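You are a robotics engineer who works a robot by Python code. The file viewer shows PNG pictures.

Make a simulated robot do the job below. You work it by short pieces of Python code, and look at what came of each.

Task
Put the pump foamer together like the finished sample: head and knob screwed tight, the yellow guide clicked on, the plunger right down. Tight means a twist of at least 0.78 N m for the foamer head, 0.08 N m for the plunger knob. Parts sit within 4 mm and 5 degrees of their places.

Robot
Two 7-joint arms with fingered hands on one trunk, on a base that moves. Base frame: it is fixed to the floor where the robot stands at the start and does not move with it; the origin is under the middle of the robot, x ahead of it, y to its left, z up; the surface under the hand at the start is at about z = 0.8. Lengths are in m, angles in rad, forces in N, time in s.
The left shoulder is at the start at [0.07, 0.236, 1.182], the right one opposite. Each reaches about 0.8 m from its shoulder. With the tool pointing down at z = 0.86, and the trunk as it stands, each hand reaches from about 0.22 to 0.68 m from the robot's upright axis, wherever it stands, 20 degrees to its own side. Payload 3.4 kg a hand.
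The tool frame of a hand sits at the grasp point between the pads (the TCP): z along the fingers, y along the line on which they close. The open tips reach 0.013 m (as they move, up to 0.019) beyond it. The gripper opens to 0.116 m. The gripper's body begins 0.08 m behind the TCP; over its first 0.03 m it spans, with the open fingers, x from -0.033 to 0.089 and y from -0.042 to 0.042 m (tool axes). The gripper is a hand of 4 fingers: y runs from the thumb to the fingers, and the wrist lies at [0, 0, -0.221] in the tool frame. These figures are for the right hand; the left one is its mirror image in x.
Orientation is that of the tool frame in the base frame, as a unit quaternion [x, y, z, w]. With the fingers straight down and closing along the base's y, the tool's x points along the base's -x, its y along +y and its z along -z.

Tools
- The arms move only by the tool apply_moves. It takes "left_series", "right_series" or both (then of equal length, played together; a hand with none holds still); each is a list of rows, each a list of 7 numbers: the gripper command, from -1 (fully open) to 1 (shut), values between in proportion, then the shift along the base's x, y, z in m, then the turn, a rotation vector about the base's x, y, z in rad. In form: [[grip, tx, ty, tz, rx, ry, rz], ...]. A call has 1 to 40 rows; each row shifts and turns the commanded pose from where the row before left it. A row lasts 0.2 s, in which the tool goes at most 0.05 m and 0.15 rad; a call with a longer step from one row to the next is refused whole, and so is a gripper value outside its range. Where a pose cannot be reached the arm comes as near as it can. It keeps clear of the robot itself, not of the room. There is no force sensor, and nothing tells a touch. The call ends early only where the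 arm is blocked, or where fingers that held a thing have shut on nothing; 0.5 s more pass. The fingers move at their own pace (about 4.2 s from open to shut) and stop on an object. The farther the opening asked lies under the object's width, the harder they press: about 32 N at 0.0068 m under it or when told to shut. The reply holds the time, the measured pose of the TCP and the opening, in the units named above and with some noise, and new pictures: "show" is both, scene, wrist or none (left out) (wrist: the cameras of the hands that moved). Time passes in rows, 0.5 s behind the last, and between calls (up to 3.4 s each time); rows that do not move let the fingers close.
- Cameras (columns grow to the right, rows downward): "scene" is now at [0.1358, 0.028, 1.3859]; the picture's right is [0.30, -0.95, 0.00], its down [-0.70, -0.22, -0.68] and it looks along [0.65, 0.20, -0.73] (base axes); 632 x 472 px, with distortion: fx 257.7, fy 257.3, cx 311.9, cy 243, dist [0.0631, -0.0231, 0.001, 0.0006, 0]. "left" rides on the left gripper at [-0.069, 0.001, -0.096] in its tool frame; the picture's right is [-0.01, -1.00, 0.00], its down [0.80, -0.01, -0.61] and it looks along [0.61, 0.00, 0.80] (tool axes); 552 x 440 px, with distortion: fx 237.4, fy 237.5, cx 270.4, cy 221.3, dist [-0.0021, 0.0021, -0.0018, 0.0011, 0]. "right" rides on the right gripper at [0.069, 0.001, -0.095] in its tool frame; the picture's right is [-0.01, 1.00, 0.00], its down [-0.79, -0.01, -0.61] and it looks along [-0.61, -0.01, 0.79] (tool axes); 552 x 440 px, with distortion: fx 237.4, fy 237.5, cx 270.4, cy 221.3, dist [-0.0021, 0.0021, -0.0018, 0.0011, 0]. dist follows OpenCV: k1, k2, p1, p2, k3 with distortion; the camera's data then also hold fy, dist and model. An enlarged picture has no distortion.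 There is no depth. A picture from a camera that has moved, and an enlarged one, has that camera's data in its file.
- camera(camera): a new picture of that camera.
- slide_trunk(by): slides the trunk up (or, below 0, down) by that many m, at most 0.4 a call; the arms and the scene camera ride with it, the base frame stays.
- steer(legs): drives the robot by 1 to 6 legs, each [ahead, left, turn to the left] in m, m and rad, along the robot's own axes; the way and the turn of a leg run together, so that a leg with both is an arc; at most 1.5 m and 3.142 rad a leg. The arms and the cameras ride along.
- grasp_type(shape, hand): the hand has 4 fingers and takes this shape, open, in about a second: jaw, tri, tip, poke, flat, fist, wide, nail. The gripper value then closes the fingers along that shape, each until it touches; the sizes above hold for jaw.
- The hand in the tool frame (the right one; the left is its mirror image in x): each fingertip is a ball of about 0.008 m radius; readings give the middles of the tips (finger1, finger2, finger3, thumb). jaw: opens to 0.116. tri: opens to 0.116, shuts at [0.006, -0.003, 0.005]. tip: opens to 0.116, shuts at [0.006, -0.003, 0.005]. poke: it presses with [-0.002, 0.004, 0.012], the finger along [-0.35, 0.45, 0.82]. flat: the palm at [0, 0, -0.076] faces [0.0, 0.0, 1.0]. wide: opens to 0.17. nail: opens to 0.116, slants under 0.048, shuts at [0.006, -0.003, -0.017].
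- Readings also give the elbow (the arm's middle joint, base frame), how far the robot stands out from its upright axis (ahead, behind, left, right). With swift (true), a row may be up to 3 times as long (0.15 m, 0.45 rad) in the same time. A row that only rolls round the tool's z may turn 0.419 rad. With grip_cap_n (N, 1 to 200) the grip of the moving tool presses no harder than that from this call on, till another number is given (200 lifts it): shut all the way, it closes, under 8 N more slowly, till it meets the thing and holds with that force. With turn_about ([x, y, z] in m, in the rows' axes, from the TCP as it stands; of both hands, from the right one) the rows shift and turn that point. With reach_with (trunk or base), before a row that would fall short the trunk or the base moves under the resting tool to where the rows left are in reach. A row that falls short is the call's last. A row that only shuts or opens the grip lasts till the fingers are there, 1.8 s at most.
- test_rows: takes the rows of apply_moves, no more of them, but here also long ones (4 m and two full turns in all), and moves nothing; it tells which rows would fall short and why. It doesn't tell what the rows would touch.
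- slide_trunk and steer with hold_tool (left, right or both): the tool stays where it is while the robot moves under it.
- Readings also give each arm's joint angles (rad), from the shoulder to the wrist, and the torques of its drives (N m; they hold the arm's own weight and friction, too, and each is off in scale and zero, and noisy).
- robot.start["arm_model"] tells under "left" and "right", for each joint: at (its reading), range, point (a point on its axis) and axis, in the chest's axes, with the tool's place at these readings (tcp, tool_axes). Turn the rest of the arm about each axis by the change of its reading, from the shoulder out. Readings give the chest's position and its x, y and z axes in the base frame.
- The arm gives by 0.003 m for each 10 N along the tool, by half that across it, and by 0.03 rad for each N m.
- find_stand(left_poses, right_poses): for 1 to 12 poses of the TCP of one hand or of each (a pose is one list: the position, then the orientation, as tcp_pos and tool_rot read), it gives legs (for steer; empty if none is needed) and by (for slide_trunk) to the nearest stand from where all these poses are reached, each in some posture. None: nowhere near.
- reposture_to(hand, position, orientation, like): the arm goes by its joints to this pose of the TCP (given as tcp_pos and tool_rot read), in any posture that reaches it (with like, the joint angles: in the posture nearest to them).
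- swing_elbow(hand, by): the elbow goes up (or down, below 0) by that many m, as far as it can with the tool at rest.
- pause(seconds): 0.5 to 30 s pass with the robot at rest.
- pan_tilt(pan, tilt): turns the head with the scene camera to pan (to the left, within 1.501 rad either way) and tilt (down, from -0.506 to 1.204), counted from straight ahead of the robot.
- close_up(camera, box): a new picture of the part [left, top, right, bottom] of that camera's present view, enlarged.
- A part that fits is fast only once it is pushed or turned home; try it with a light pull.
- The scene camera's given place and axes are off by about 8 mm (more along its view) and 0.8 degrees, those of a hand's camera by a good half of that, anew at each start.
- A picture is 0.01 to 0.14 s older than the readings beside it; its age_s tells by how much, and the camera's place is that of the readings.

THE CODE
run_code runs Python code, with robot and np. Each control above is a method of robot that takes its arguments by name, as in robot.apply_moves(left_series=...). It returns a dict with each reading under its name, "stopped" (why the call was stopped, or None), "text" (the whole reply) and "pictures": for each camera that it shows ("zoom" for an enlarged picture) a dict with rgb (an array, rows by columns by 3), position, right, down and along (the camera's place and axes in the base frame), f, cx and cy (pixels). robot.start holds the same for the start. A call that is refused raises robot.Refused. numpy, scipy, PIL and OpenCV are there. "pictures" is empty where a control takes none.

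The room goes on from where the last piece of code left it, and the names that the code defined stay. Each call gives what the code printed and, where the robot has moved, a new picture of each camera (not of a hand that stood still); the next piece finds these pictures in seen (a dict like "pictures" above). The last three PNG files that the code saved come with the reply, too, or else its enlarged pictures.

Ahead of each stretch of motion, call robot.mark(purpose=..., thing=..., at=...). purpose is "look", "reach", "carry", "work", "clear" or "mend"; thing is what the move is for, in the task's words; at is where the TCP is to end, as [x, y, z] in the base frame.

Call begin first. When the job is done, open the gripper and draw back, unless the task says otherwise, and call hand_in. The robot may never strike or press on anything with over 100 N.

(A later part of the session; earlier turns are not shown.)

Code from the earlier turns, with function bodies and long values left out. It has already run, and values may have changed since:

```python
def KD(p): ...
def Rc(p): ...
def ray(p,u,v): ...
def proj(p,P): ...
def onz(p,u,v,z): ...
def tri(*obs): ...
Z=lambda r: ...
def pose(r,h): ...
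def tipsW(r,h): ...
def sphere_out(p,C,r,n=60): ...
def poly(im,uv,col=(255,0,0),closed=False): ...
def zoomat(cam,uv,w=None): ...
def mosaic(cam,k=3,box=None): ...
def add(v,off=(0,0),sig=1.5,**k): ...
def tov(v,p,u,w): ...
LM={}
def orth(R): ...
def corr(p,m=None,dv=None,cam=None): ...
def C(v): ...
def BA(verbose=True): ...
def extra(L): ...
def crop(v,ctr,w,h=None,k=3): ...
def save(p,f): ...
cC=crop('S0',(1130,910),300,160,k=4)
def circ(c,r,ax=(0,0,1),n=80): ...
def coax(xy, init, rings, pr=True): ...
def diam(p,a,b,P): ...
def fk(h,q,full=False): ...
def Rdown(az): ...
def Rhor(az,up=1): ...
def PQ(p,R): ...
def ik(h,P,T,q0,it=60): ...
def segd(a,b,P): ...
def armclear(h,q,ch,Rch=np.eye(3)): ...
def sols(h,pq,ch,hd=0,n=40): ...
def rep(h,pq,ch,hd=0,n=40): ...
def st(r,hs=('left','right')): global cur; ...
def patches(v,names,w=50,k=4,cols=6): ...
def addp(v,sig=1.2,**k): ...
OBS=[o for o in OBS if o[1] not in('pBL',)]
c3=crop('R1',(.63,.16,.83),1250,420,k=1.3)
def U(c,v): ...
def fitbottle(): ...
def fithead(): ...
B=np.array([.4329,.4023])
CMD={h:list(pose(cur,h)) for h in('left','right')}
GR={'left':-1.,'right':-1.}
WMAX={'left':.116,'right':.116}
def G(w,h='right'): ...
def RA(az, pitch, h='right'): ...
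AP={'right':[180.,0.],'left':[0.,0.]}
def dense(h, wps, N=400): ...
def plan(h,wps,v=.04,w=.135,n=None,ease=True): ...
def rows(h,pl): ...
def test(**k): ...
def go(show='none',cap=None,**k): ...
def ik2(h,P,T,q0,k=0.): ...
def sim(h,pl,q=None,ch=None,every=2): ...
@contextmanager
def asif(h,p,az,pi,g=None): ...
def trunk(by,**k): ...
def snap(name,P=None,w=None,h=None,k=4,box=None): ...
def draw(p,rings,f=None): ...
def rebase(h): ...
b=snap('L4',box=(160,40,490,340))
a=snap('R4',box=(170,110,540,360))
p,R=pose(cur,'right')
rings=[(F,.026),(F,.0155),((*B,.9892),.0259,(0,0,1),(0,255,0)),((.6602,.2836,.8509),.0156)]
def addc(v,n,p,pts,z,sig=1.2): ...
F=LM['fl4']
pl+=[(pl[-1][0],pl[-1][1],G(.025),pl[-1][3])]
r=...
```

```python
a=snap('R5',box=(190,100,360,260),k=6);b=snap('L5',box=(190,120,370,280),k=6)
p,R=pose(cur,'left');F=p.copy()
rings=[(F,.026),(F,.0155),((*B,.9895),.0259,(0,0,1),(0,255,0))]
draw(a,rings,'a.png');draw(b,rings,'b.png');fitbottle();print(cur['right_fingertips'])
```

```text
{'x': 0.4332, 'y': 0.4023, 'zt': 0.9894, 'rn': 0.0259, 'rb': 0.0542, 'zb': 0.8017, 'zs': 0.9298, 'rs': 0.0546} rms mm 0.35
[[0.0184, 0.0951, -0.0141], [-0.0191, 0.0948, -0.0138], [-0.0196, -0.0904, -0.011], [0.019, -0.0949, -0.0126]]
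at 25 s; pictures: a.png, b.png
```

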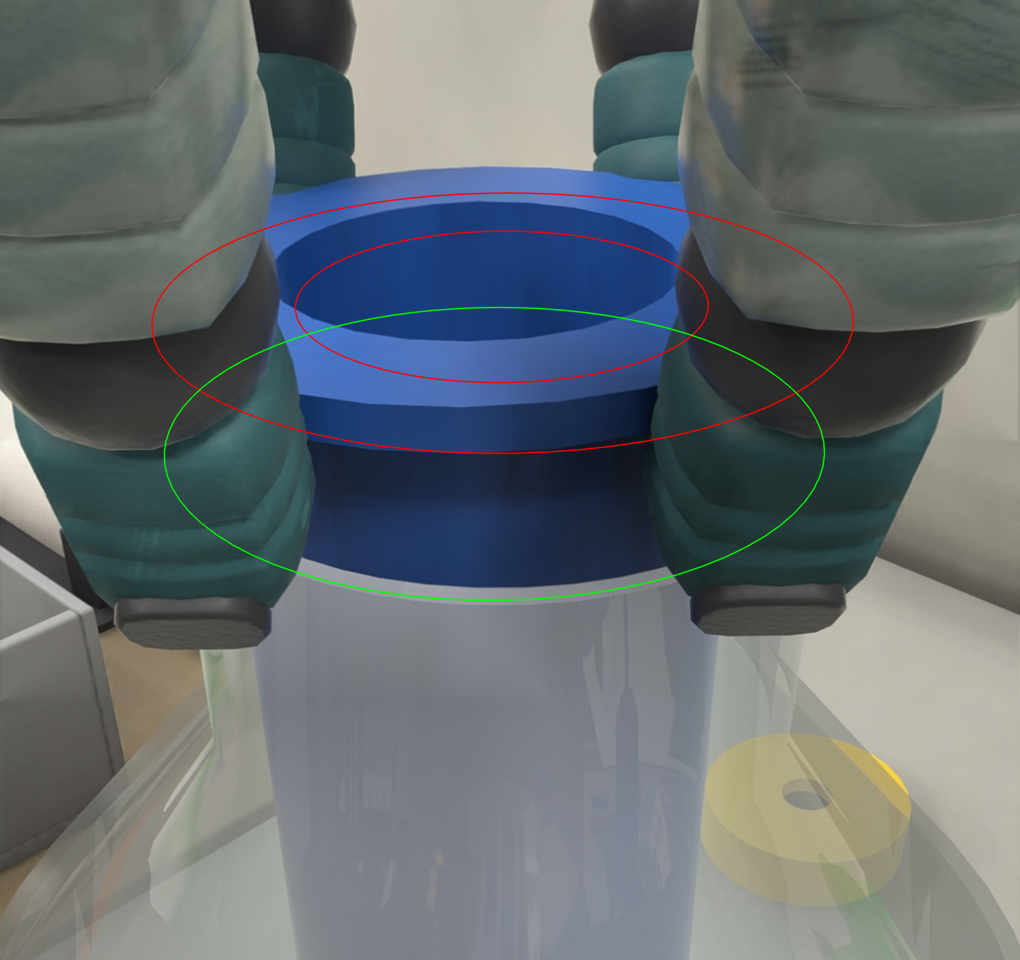

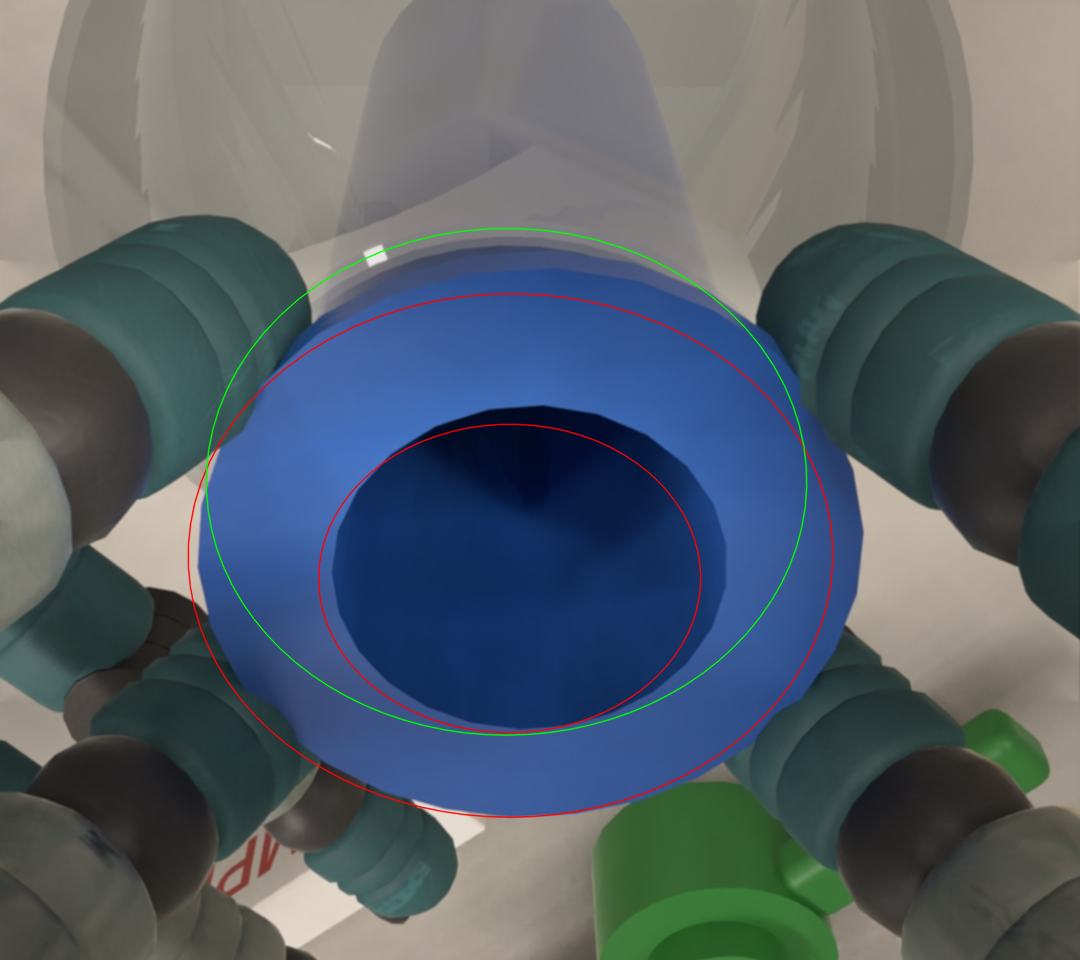

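```python
d=coax(B,dict(z=1.002,r=.026,ri=.0155),[('z','ri',a,[(275,275),(480,202),(679,268),(470,341)]),('z','r',a,[(480,167),(470,407)]),('z','ri',b,[(332,571),(543,405),(726,560),(525,729)]),('z','r',b,[(198,565),(863,535),(525,816)])])
e=coax(B,{},[(.9895,.0259,a,[(300,574),(490,604),(690,574)]),(.9895,.0259,b,[(375,247),(505,227),(690,282)])])
B=np.array([.4331,.4023]);rebase('left');p=CMD['left'][0];xy=p[:2]+B-[d['x'],d['y']];print(xy)
g=GR['left'];pl=plan('left',[(*xy,.9965,138,0,g)],v=.003)
robot.mark(purpose='carry',thing='blue pump barrel',at=[*xy,.9965]);r=go(left=pl)
rebase('left');p=CMD['left'][0];g=G(.05)
pl=[(p,CMD['left'][1],g,AP['left'])];GR['left']=g
HD=LM['col'][:2]
pl+=plan('left',[(p[0]+.002,p[1]+.002,1.03,138,0,g),(.53,.375,1.04,122,0,G(.07)),(*HD,1.0,97,0,G(.076))],v=.04)
sim('left',pl,every=4)
if test(left=pl):
    robot.mark(purpose='reach',thing='foamer head',at=[*HD,.83]);r=go(left=pl)
```

```text
{'x': 0.4331, 'y': 0.4047, 'z': 1.0019, 'r': 0.0261, 'ri': 0.0155} rms mm 0.27
{'x': 0.4325, 'y': 0.4021} rms mm 0.12
[0.4336 0.3997]
t 25.8 stopped: None base [0.0755, 0.1912, 0.004] chest [0.0789, 0.192, 1.2759]
left [0.4321 0.4016 0.9974] x [ 0.741 -0.672  0.004] z [ 0.004 -0.001 -1.   ] w 0.0356 elb [0.3054, 0.6096, 1.4044]
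    q [-0.771, 2.354, 0.497, 2.297, -1.408, 0.911, 1.991] tau [5.27, 3.56, 2.86, -0.48, 0.18, -0.08, 0.13] clr 0.155
    err mm [-1.5  1.9  0.9] mrad [-1. -4. -3.]
3 [0.492 0.388 1.039] [129.   0.] [-0.82  2.42  0.65  2.06 -1.2   1.03  1.65] elb [0.32 0.59 1.41] clr 0.170 
7 [0.622 0.319 1.02 ] [105.   0.] [-1.15  2.57  0.94  1.62 -1.22  1.1   1.12] elb [0.37 0.56 1.36] clr 0.180 ERR 0.047
9 [0.661 0.284 1.   ] [97.  0.] [-1.15  2.57  0.92  1.62 -1.23  1.    0.99] elb [0.37 0.56 1.36] clr 0.178 ERR 0.094
test: left hand would fall short: row 7, 8, 9, 10 (row 7: joint 1, 2 at its end (1 is at the shoulder); short by 0.02 m and 0.052 rad; another posture of the arm reaches the last pose; with reach_with the robot looks for a place from which the rows are in reach)
at 26 s; pictures: scene, right
```

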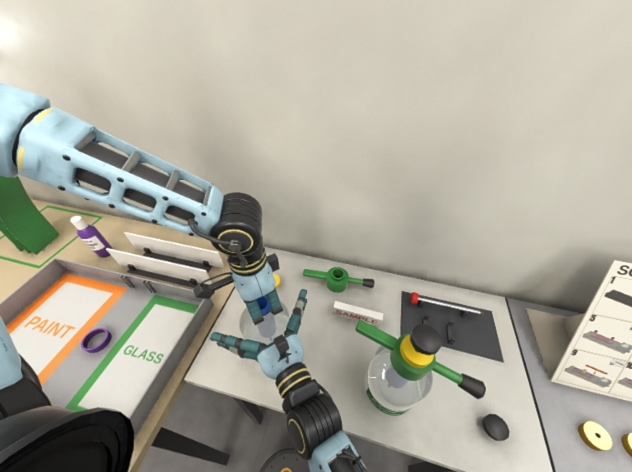

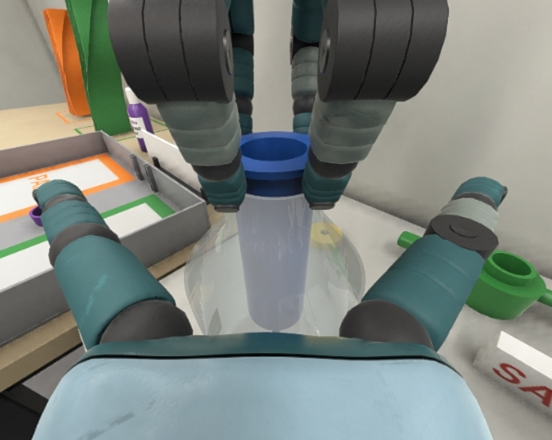

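```python
rebase('left');p=CMD['left'][0];g=G(.05)
pl=[(p,CMD['left'][1],g,AP['left'])];GR['left']=g
pl+=plan('left',[(p[0]+.002,p[1]+.002,1.03,138,0,g),(p[0]+.012,p[1]+.025,1.06,135,0,G(.076))],v=.025)
if test(left=pl):
    robot.mark(purpose='clear',thing='blue pump barrel',at=[float(a) for a in pl[-1][0]]);r=go(left=pl)
ch=np.array(cur['chest position']);q0=np.array(cur['left_joint angles'])
for q,e,cl in sols('left',PQ((*HD,1.02),RA(97,0,'left')),ch,n=40):
    if q[5]<0: continue
    P=np.array([fk('left',q0+(q-q0)*t)[0]+ch for t in np.linspace(0,1,21)])
    print(q.round(2),e.round(2),'dev %.3f'%segd(P[0],P[-1],P).max(),'zmin %.3f'%P[:,2].min(),'xmax %.3f'%P[:,0].max(),P[10].round(2))
```

```text
test: every row is in reach
t 27.5 stopped: None base [0.0755, 0.1912, 0.004] chest [0.0792, 0.1919, 1.2758]
left [0.4434 0.4253 1.0587] x [ 0.707 -0.707 -0.001] z [ 0.001  0.002 -1.   ] w 0.0528 elb [0.2663, 0.6381, 1.4101]
    q [-0.572, 2.218, 0.494, 2.276, -1.251, 1.107, 1.752] tau [6.28, 4.72, 3.86, -1.81, 0.08, 0.1, 0.05] clr 0.208
    err mm [-0.7 -1.3 -1.3] mrad [ 2. -1. -0.]
[ 0.96 -0.35  0.07  1.    2.86  1.96  0.27] [0.37 0.33 1.15] dev 0.475 zmin 0.992 xmax 0.667 [0.39 0.68 1.45]
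[ 0.96 -0.35  0.07  1.    2.86  1.96  0.27] [0.37 0.33 1.15] dev 0.475 zmin 0.992 xmax 0.667 [0.39 0.68 1.45]
[ 0.99 -0.1  -0.37  1.   -2.86  1.96  0.52] [0.39 0.39 1.15] dev 0.284 zmin 0.944 xmax 0.663 [0.57 0.68 1.02]
[ 0.96 -0.4   0.16  1.    2.76  1.95  0.22] [0.37 0.32 1.15] dev 0.477 zmin 0.991 xmax 0.665 [0.38 0.67 1.45]
[ 1.12  0.09 -0.77  1.   -2.38  1.86  0.71] [0.4  0.43 1.18] dev 0.241 zmin 0.949 xmax 0.661 [0.56 0.63 1.01]
[ 1.33  0.23 -1.24  1.   -1.92  1.67  0.84] [0.41 0.46 1.22] dev 0.201 zmin 0.953 xmax 0.661 [0.55 0.58 0.99]
[ 1.36  0.24 -1.31  1.   -1.85  1.64  0.85] [0.41 0.46 1.23] dev 0.196 zmin 0.953 xmax 0.661 [0.55 0.57 0.99]
[ 1.67  0.23 -1.9   1.   -1.31  1.37  0.85] [0.42 0.46 1.3 ] dev 0.151 zmin 0.952 xmax 0.661 [0.54 0.49 0.97]
[ 1.79  0.17 -2.14  1.   -1.08  1.26  0.81] [0.42 0.45 1.32] dev 0.133 zmin 0.950 xmax 0.661 [0.53 0.45 0.97]
[ 1.88  0.1  -2.35  1.   -0.86  1.18  0.74] [0.41 0.43 1.34] dev 0.121 zmin 0.947 xmax 0.661 [0.52 0.41 0.97]
[ 1.92  0.05 -2.46  1.   -0.73  1.14  0.7 ] [0.41 0.42 1.35] dev 0.140 zmin 0.942 xmax 0.661 [0.52 0.39 0.97]
at 27 s; pictures: scene, right, left
```

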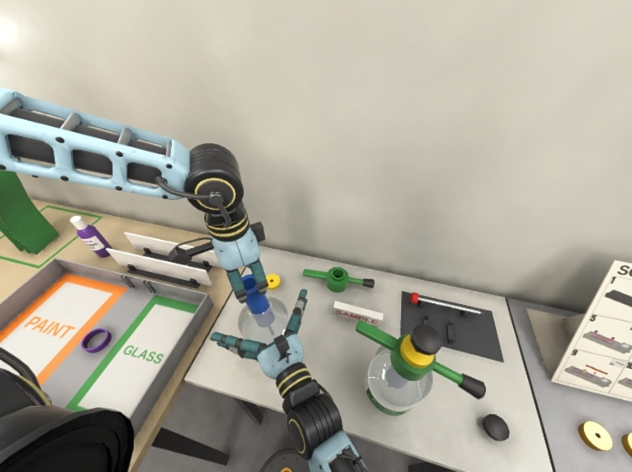

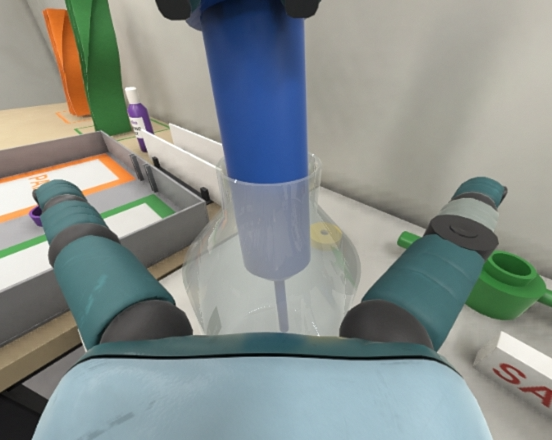

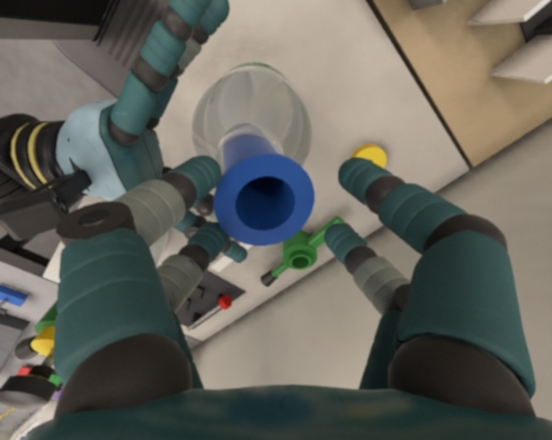

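```python
print(cur['left_fingertips'])
a=snap('R6',box=(150,0,390,340),k=3);b=snap('L6',box=(160,50,400,290),k=4);c=snap('S6',(*B,.97),130,k=6)
rings=[((*B,.9895),.0259,(0,0,1),(0,255,0)),((*B,.93),.055,(0,0,1),(0,255,0))]
draw(a,rings,'a.png');draw(b,rings,'b.png');draw(c,rings,'c.png')
```

```text
[[-0.0191, 0.036, 0.0041], [0.0188, 0.0357, 0.0038], [0.0186, -0.0332, 0.0039], [-0.0197, -0.0335, 0.0039]]
at 27 s; pictures: a.png, b.png, c.png
```

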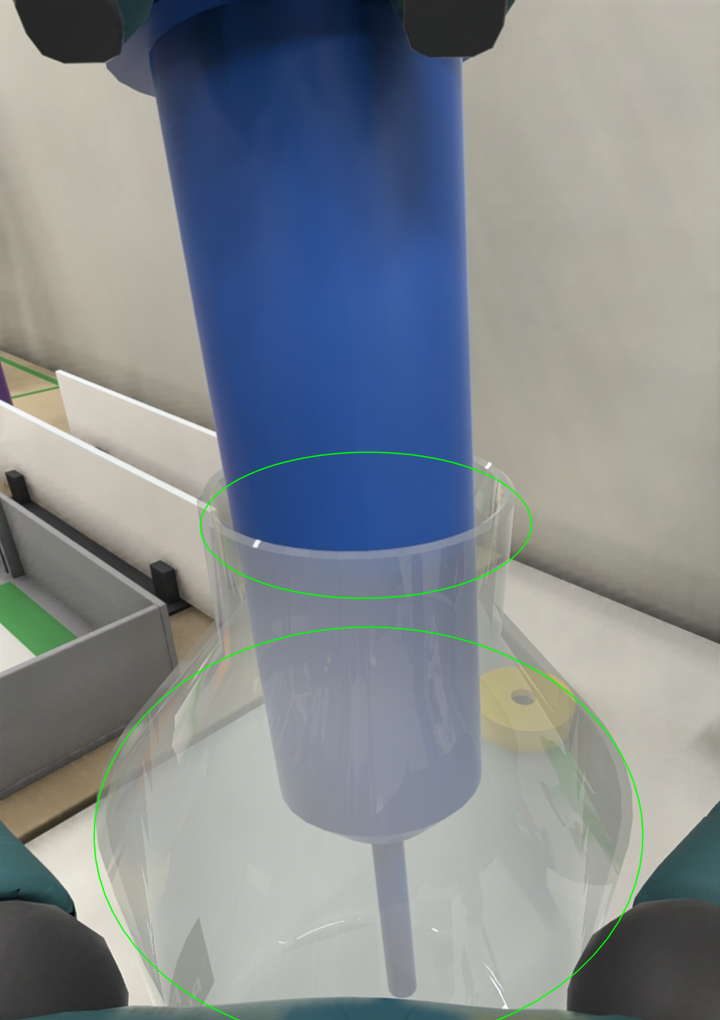

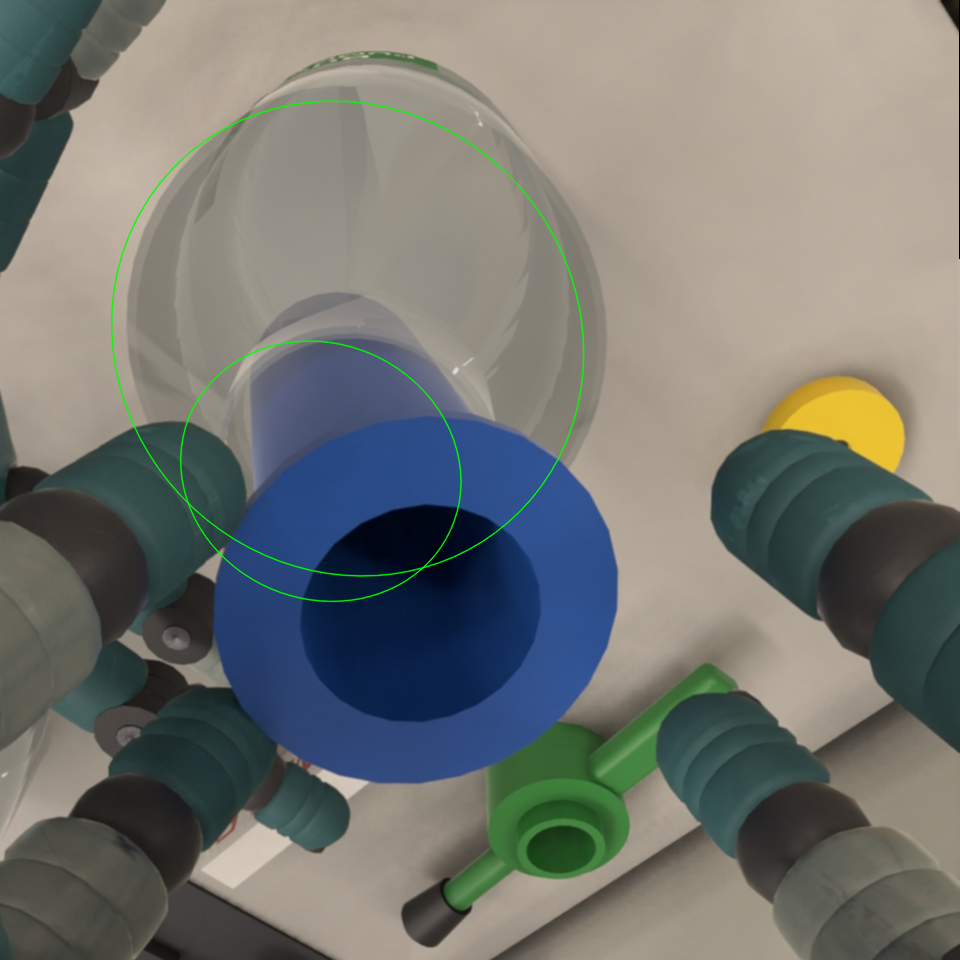

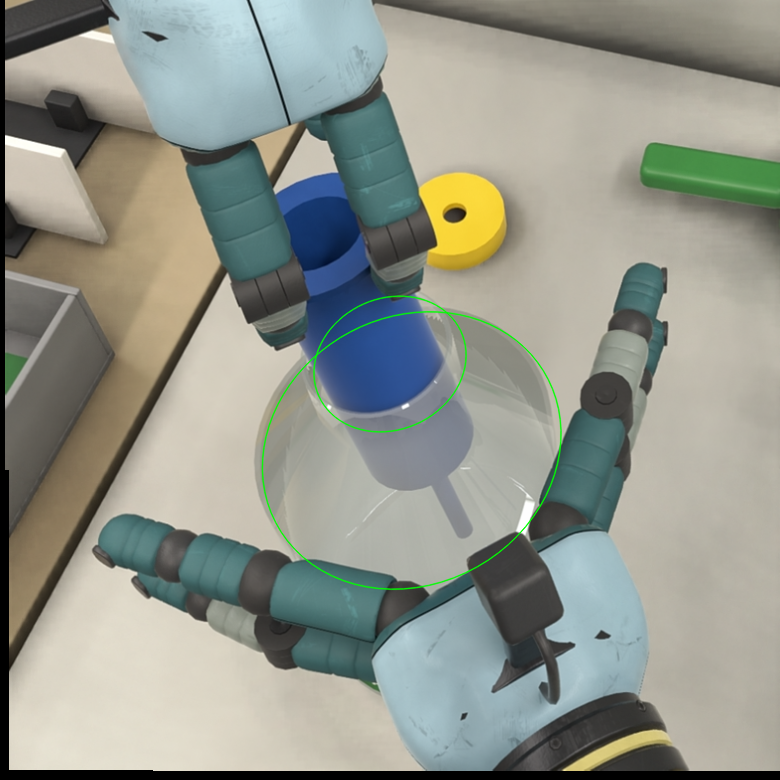

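```python
d=coax(B,dict(z=1.06),[('z',.0155,b,[(301,620),(428,505),(540,600),(415,721)]),('z',.026,b,[(215,610),(618,590),(410,783)])])
rebase('left');p,R=CMD['left'];g=G(.027);F=np.array([d['x'],d['y'],p[2]])
pl=[(p+(F-p)*t,R,g,AP['left']) for t in(0.02,.05,.2,.4,.6,.8,1.)]
T=np.array([B[0],B[1],p[2]-.003])
pl+=[(F+(T-F)*t,R,g,AP['left']) for t in(.05,.1,.3,.55,.8,1.)]
robot.mark(purpose='mend',thing='blue pump barrel',at=[B[0],B[1],.995]);r=go(left=pl);print(r['left_fingertips'])
```

```text
{'x': 0.4016, 'y': 0.4682, 'z': 1.1706} rms mm 3.99
t 30.7 stopped: None base [0.0755, 0.1912, 0.004] chest [0.0794, 0.1919, 1.2754]
left [0.4354 0.4029 1.0559] x [ 0.708 -0.706 -0.005] z [ 0.001  0.008 -1.   ] w 0.018 elb [0.2803, 0.6203, 1.4169]
    q [-0.616, 2.288, 0.557, 2.309, -1.246, 1.073, 1.85] tau [5.53, 4.07, 3.94, -1.26, 0.1, -0.06, 0.13] clr 0.186
    err mm [2.3 0.6 0.2] mrad [ 6. -0.  2.]
[[-0.0192, 0.0167, 0.006], [0.0187, 0.0165, 0.0047], [0.0196, -0.0164, 0.0054], [-0.0187, -0.0171, 0.0052]]
at 31 s; pictures: scene, right, left
```

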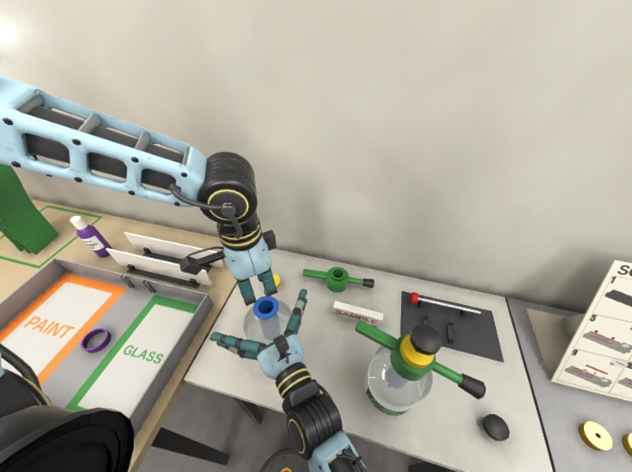

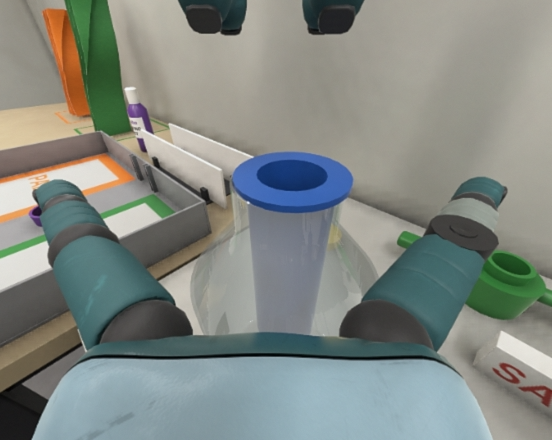

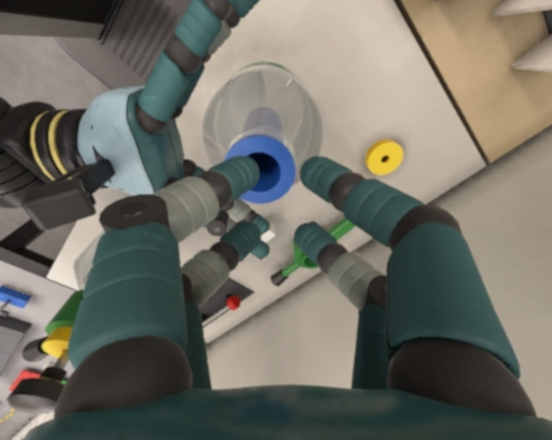

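```python
a=snap('R7',box=(170,120,410,345),k=4);b=snap('L7',box=(180,50,420,240),k=4);c=snap('S7',(*B,.97),130,k=6)
rings=[((*B,.9925),.0259,(0,0,1),(0,255,0)),((*B,.93),.055,(0,0,1),(0,255,0))]
draw(a,rings,'a.png');draw(b,rings,'b.png');draw(c,rings,'c.png');print(cur['text'])
```

```text
time_s: 30.7
left_tcp_pos: [0.4354, 0.4029, 1.0559]
left_tool_rot: [0.924, -0.382, -0.001, -0.004]
left_width: 0.018
left_shape: jaw
left_fingertips: [[-0.0192, 0.0167, 0.006], [0.0187, 0.0165, 0.0047], [0.0196, -0.0164, 0.0054], [-0.0187, -0.0171, 0.0052]]
left_joint angles: [-0.616, 2.288, 0.557, 2.309, -1.246, 1.073, 1.85]
left_joint torques: [5.53, 4.07, 3.94, -1.26, 0.1, -0.06, 0.13]
left_elbow: [0.2803, 0.6203, 1.4169]
right_tcp_pos: [0.4317, 0.4046, 0.9658]
right_tool_rot: [0.647, 0.285, 0.647, -0.285]
right_width: 0.1688
right_shape: wide
right_fingertips: [[0.0184, 0.0951, -0.0141], [-0.0191, 0.0948, -0.0138], [-0.0196, -0.0904, -0.011], [0.0193, -0.0949, -0.0137]]
right_joint angles: [-0.286, -0.113, -0.869, 1.614, 0.08, 0.063, 1.203]
right_joint torques: [2.14, -6.28, -2.99, 5.35, -0.06, 0.78, 0.15]
right_elbow: [0.0904, 0.0094, 1.0096]
left joints allow a turn about the tool's z of: [4.887, -1.222]
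trunk travel left (down, up): [-0.781, 0.159]
robot x, y, heading: [0.0755, 0.1912, 0.004]
stands out: [0.424, 0.263, 0.508, 0.294]
chest position: [0.0794, 0.1919, 1.2754]
chest axes: [[1.0, -0.0002, -0.0014], [0.0002, 1.0, -0.0012], [0.0014, 0.0012, 1.0]]
head pan, tilt: [0.302, 0.822]
at 31 s; pictures: a.png, b.png, c.png
```

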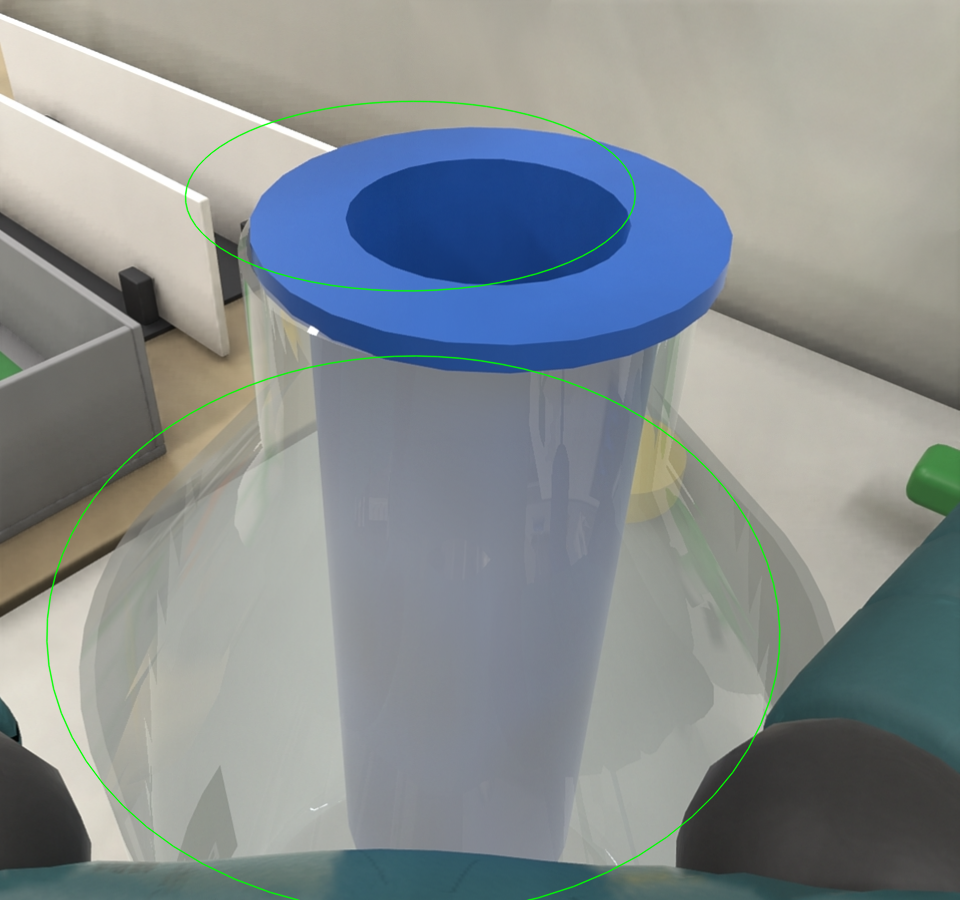

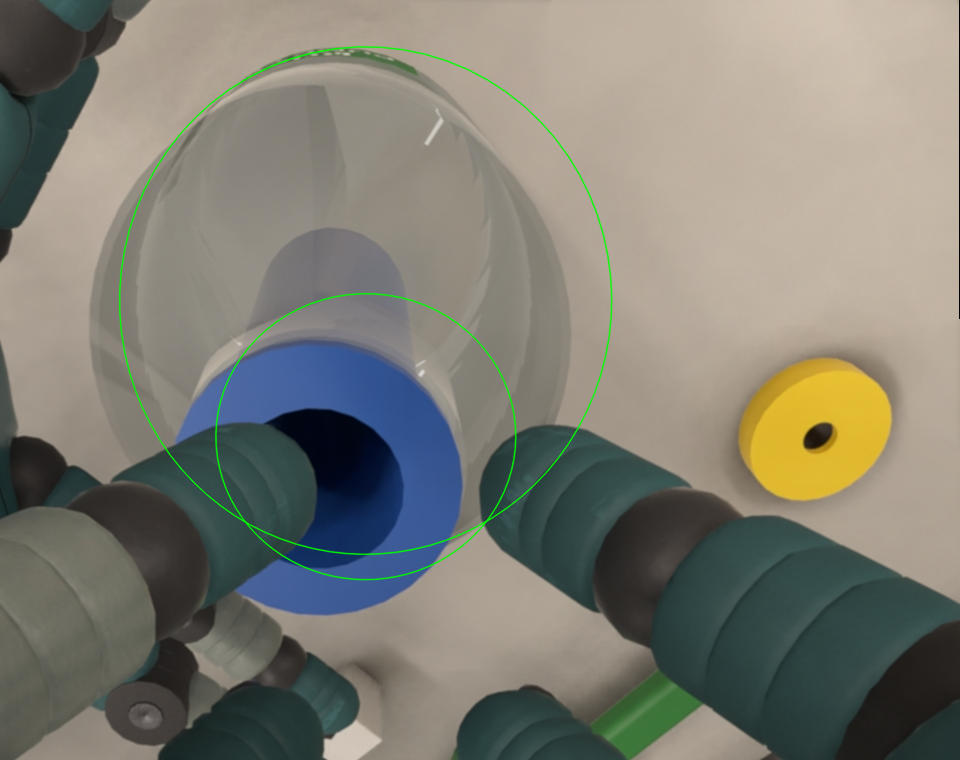

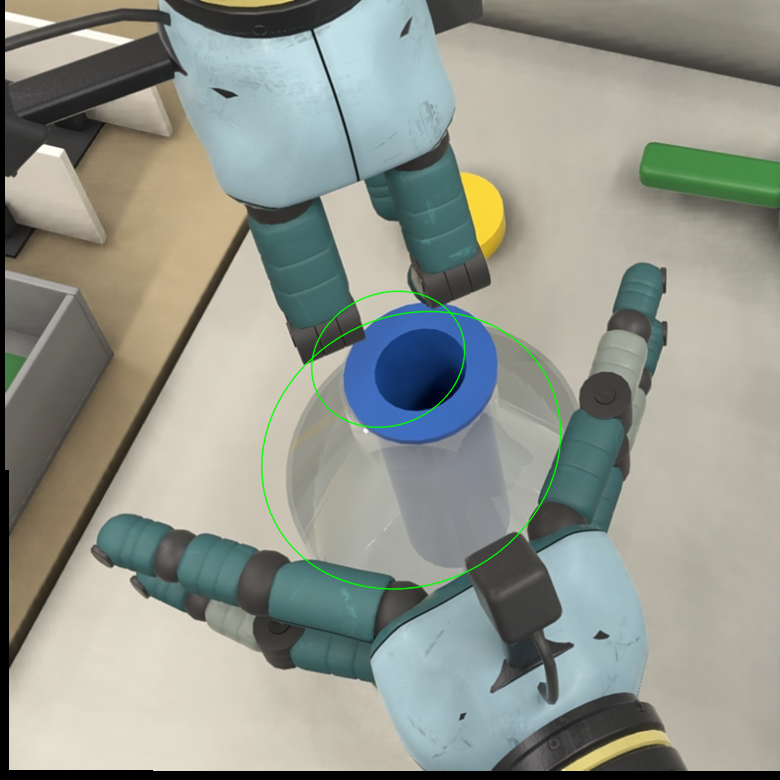

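```python
coax(B,dict(z=.9925,r=.026,ri=.0155),[('z','ri',a,[(346,218),(485,158),(631,222),(495,284)]),('z','r',a,[(250,232),(485,127),(732,236),(495,345)]),('z','ri',c,[(375,376),(427,329),(466,364),(415,410)])])
r=st(robot.pause(seconds=1.0))
a=snap('R8',box=(170,120,410,345),k=4);b=snap('L8',box=(180,50,420,240),k=4);c=snap('S8',(*B,.97),130,k=6)
draw(a,rings,'a.png');draw(b,rings,'b.png');draw(c,rings,'c.png')
```

```text
{'x': 0.4324, 'y': 0.3894, 'z': 0.9927, 'r': 0.0256, 'ri': 0.0153} rms mm 0.22
t 31.7 stopped: None base [0.0755, 0.1912, 0.004] chest [0.0793, 0.192, 1.2754]
left [0.4354 0.4027 1.0558] x [ 0.707 -0.707 -0.004] z [ 0.     0.006 -1.   ] w 0.018 elb [0.2803, 0.6203, 1.4169]
    q [-0.616, 2.286, 0.557, 2.309, -1.246, 1.072, 1.852] tau [6.12, 3.9, 3.66, -1.54, 0.14, -0.02, 0.07] clr 0.187
right [0.4318 0.4045 0.9658] x [0.001 0.001 1.   ] z [ 0.675  0.737 -0.001] w 0.1699 elb [0.0904, 0.0094, 1.0096]
    q [-0.284, -0.113, -0.869, 1.614, 0.08, 0.063, 1.203] tau [1.72, -6.96, -2.77, 5.44, -0.09, 0.81, 0.12] clr 0.085
at 32 s; pictures: scene, a.png, b.png, c.png
```

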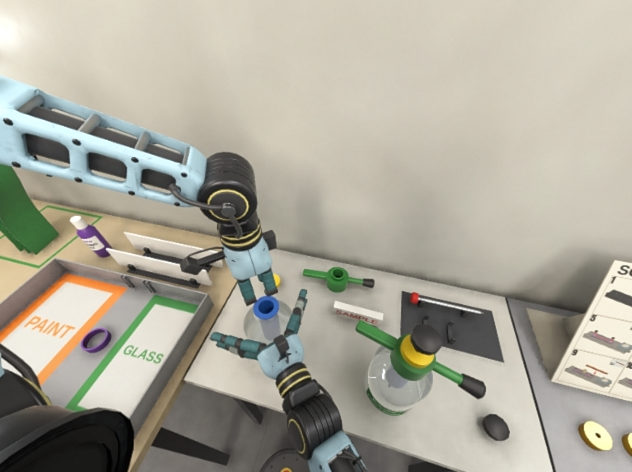

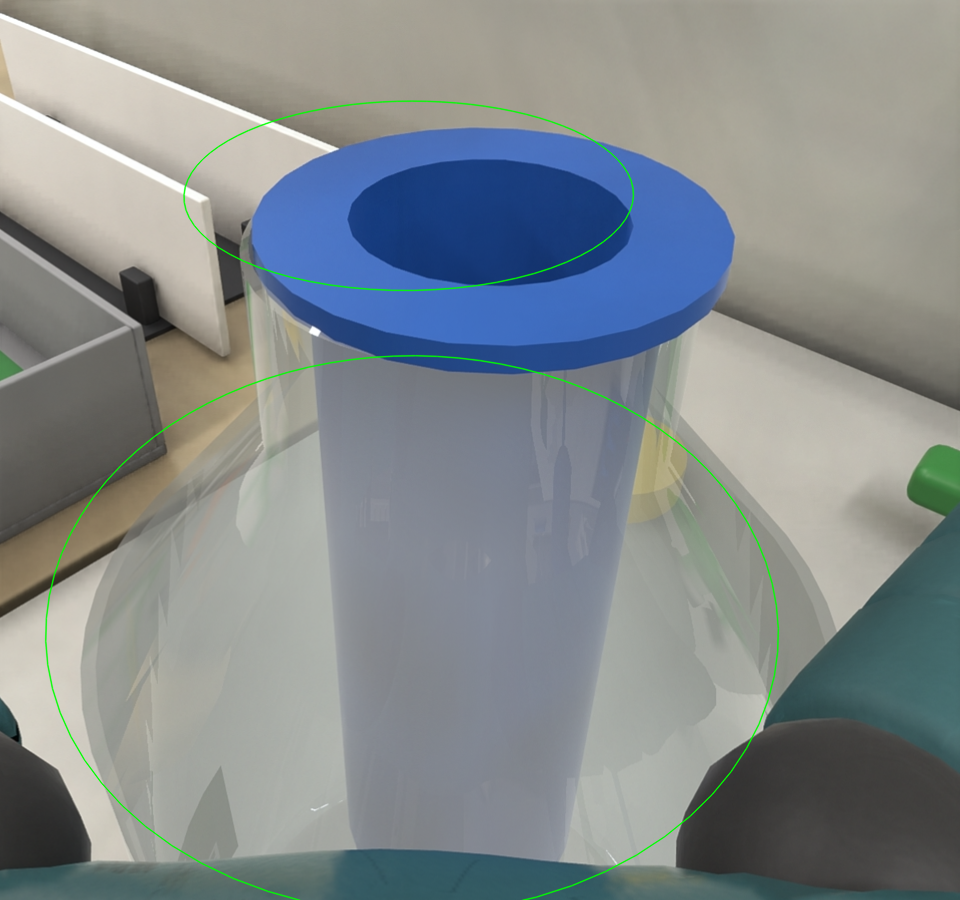

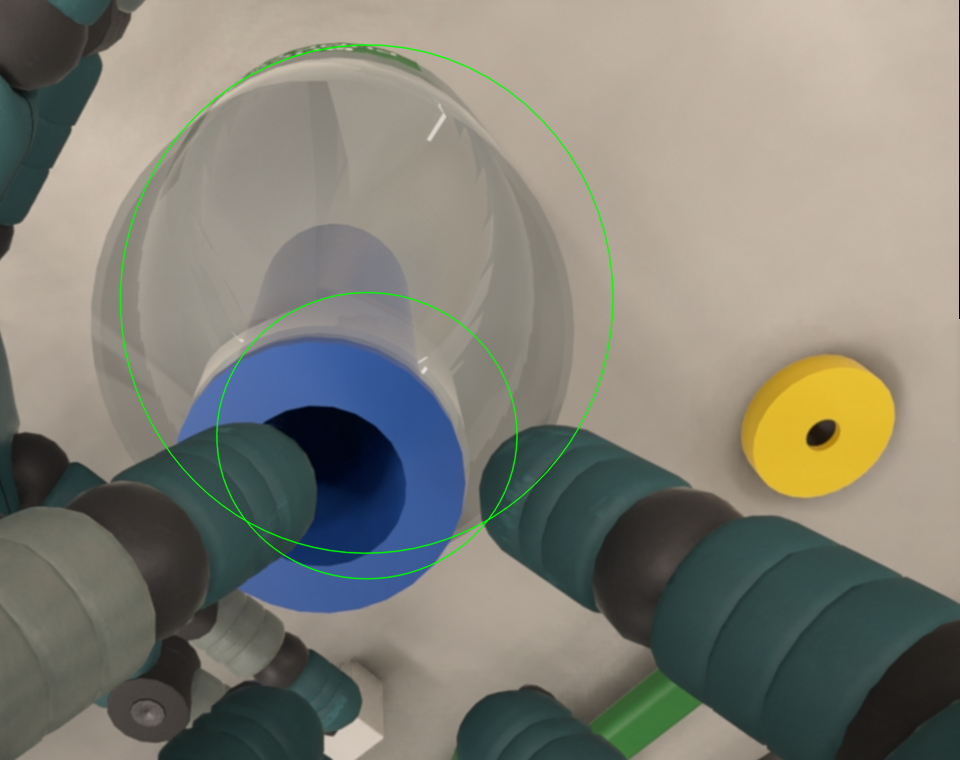

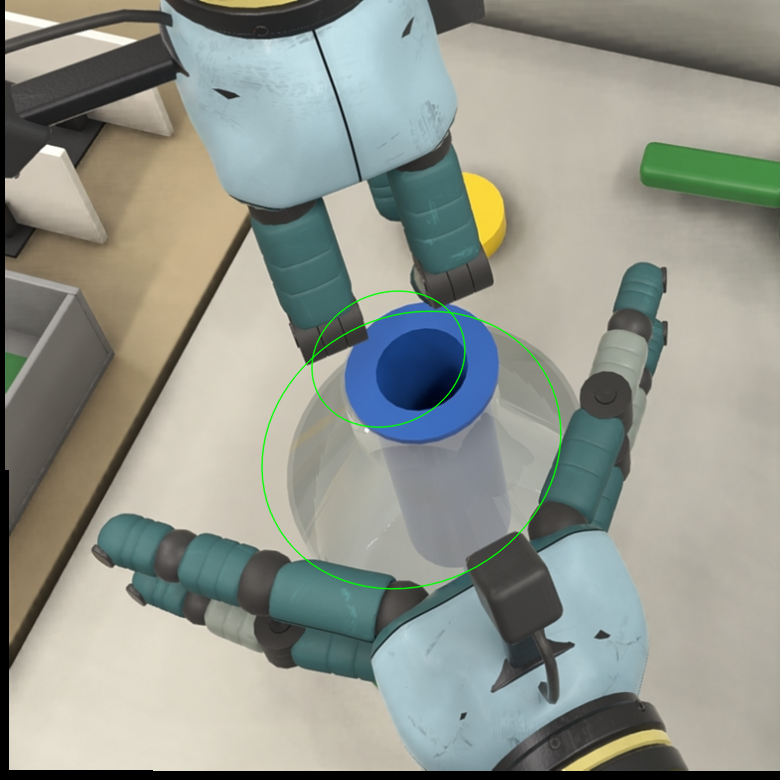

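```python
d=coax(B,dict(z=.9925,r=.026,ri=.0155),[('z','ri',a,[(348,218),(487,159),(633,223),(497,285)]),('z','r',a,[(252,232),(487,128),(734,237),(497,346)]),('z','ri',c,[(376,376),(428,329),(467,364),(416,410)]),('z','ri',b,[(320,406),(406,487),(330,565)]),('z','r',b,[(465,482),(330,612)])])
e=coax(B,dict(z=.93,r=.055),[('z','r',b,[(91,315),(110,220),(160,146),(520,180),(560,250),(574,330),(560,410),(125,432)]),('z','r',c,[(287,480),(300,420),(335,372),(540,342),(575,395),(305,540)])])
coax(B,{},[(.9895,.0259,a,[(241,246),(255,292),(315,336)]),(.9895,.0259,b,[(236,347),(320,326),(428,372)])])
print(proj(b,LM['guide']),proj(a,LM['guide']))
print(tri((a,220,766),(b,243,78)))
rings=[((e['x'],e['y'],z),r_,(0,0,1),(0,255,0)) for z,r_ in((.9895,.0259),(.97,.0259),(.93,.0548),(.802,.0545))]
draw(a,rings,'a.png');draw(b,rings,'b.png')
```

```text
{'x': 0.4333, 'y': 0.3901, 'z': 0.9916, 'r': 0.0259, 'ri': 0.0155} rms mm 0.44
{'x': 0.433, 'y': 0.3918, 'z': 0.926, 'r': 0.0557} rms mm 0.86
{'x': 0.4323, 'y': 0.3922} rms mm 0.62
[[821.5092 436.6943]] [[616.8668 447.4603]]
(array([0.3891, 0.4126, 0.9005]), [0.0095, 0.0095])
at 32 s; pictures: a.png, b.png
```

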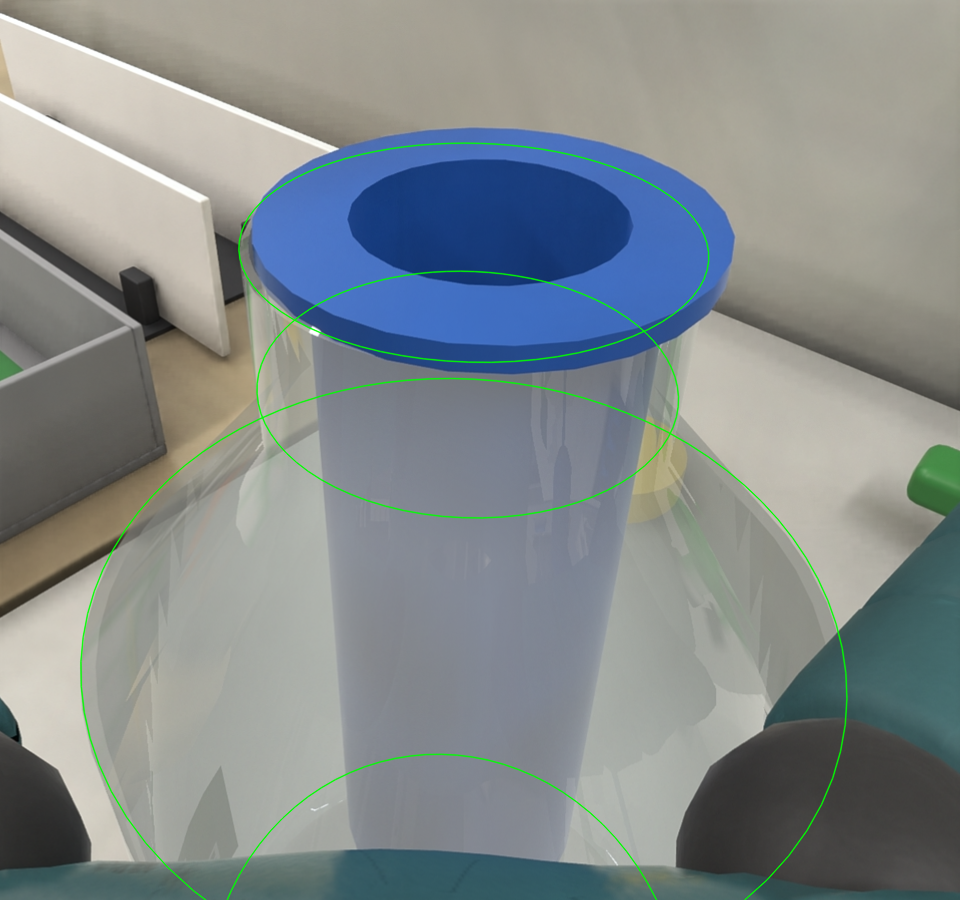

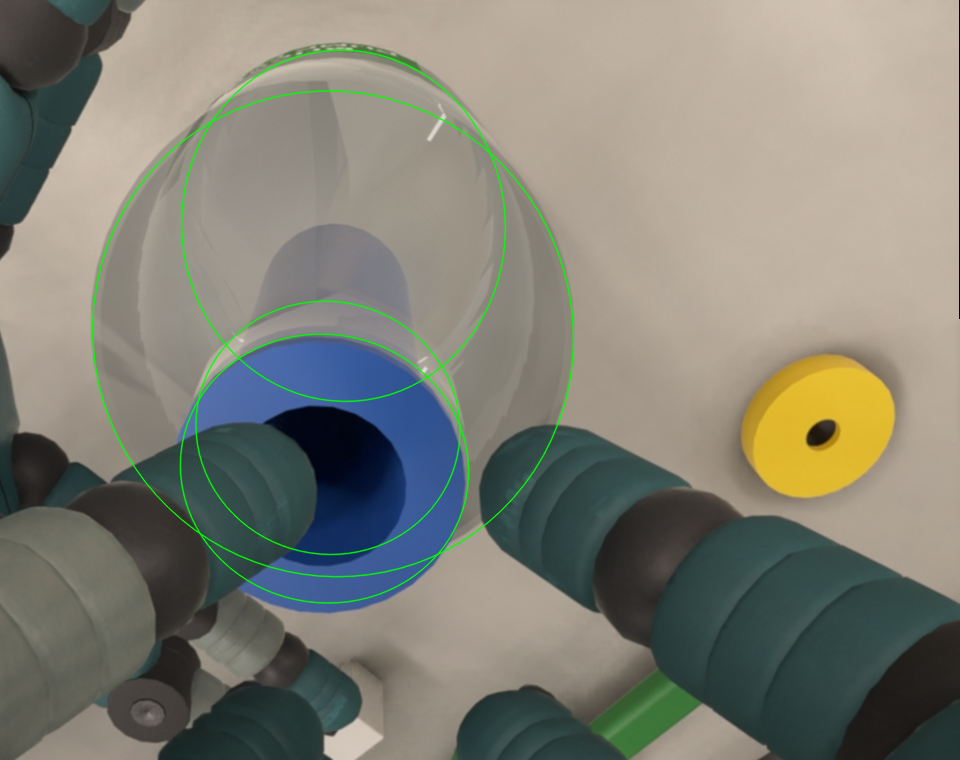

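```python
B=np.array([.4328,.3918]);rebase('left');rebase('right');ch=np.array(cur['chest position'])
HP=np.array([[x,y,z] for x in(-.03,.03) for y,z in((-.055,.013),(.055,.013),(-.075,-.04),(.075,-.04))]+[[-.09,0,-.09],[0,0,-.22]])
for S_ in [(.54,.40,1.10),(.55,.37,1.08),(.52,.42,1.12)]:
  pl=plan('left',[(*S_,120,0,G(.08,'left'))]);q0=sim('left',pl,every=20)
  for q,e,cl in sols('left',PQ((*HD,1.02),RA(97,0,'left')),ch,n=30):
    if q[5]<0 or not -2.3<q[2]<-1: continue
    FK=[fk('left',q0+(q-q0)*t) for t in np.linspace(0,1,21)];P=np.array([f[0]+ch for f in FK]);A=np.vstack([f[0]+ch+HP@f[1].T for f in FK])
    print('   ',q.round(2),'dev %.3f'%segd(P[0],P[-1],P).max(),'zmin %.3f'%P[:,2].min(),'xmax %.3f'%A[:,0].max(),'bottle %.3f'%segd(np.r_[B,.8],np.r_[B,.99],A).min(),'tilt %.0f'%np.degrees(np.arccos(min(-f[1][2,2] for f in FK))),P[10].round(2))
```

```text
3 [0.54 0.4  1.1 ] [120.   0.] [-0.8   2.44  0.75  1.84 -1.06  1.21  1.32] elb [0.32 0.59 1.41] clr 0.230 
    [ 1.59  0.25 -1.74  1.   -1.47  1.45  0.86] dev 0.288 zmin 0.936 xmax 0.739 bottle 0.097 tilt 35 [0.53 0.63 0.98]
    [ 1.62  0.24 -1.81  1.   -1.4   1.41  0.86] dev 0.284 zmin 0.937 xmax 0.739 bottle 0.095 tilt 37 [0.53 0.62 0.98]
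4 [0.55 0.37 1.08] [120.   0.] [-0.89  2.53  0.78  1.78 -1.06  1.16  1.37] elb [0.34 0.57 1.41] clr 0.201 
    [ 1.22  0.18 -1.01  1.   -2.13  1.77  0.79] dev 0.381 zmin 0.919 xmax 0.739 bottle 0.098 tilt 21 [0.51 0.73 1.  ]
    [ 1.76  0.19 -2.08  1.   -1.14  1.29  0.82] dev 0.325 zmin 0.926 xmax 0.739 bottle 0.085 tilt 42 [0.53 0.62 0.96]
3 [0.52 0.42 1.12] [120.   0.] [-0.69  2.34  0.71  1.92 -1.06  1.27  1.3 ] elb [0.29 0.61 1.42] clr 0.252 
    [ 1.24  0.19 -1.06  1.   -2.08  1.75  0.8 ] dev 0.279 zmin 0.941 xmax 0.739 bottle 0.119 tilt 23 [0.53 0.67 1.01]
    [ 1.29  0.21 -1.15  1.   -1.99  1.71  0.82] dev 0.273 zmin 0.943 xmax 0.739 bottle 0.116 tilt 25 [0.53 0.66 1.  ]
    [ 1.71  0.21 -1.98  1.   -1.24  1.34  0.84] dev 0.224 zmin 0.951 xmax 0.739 bottle 0.084 tilt 42 [0.54 0.56 0.98]
at 32 s; pictures: none, as the robot has not moved
```

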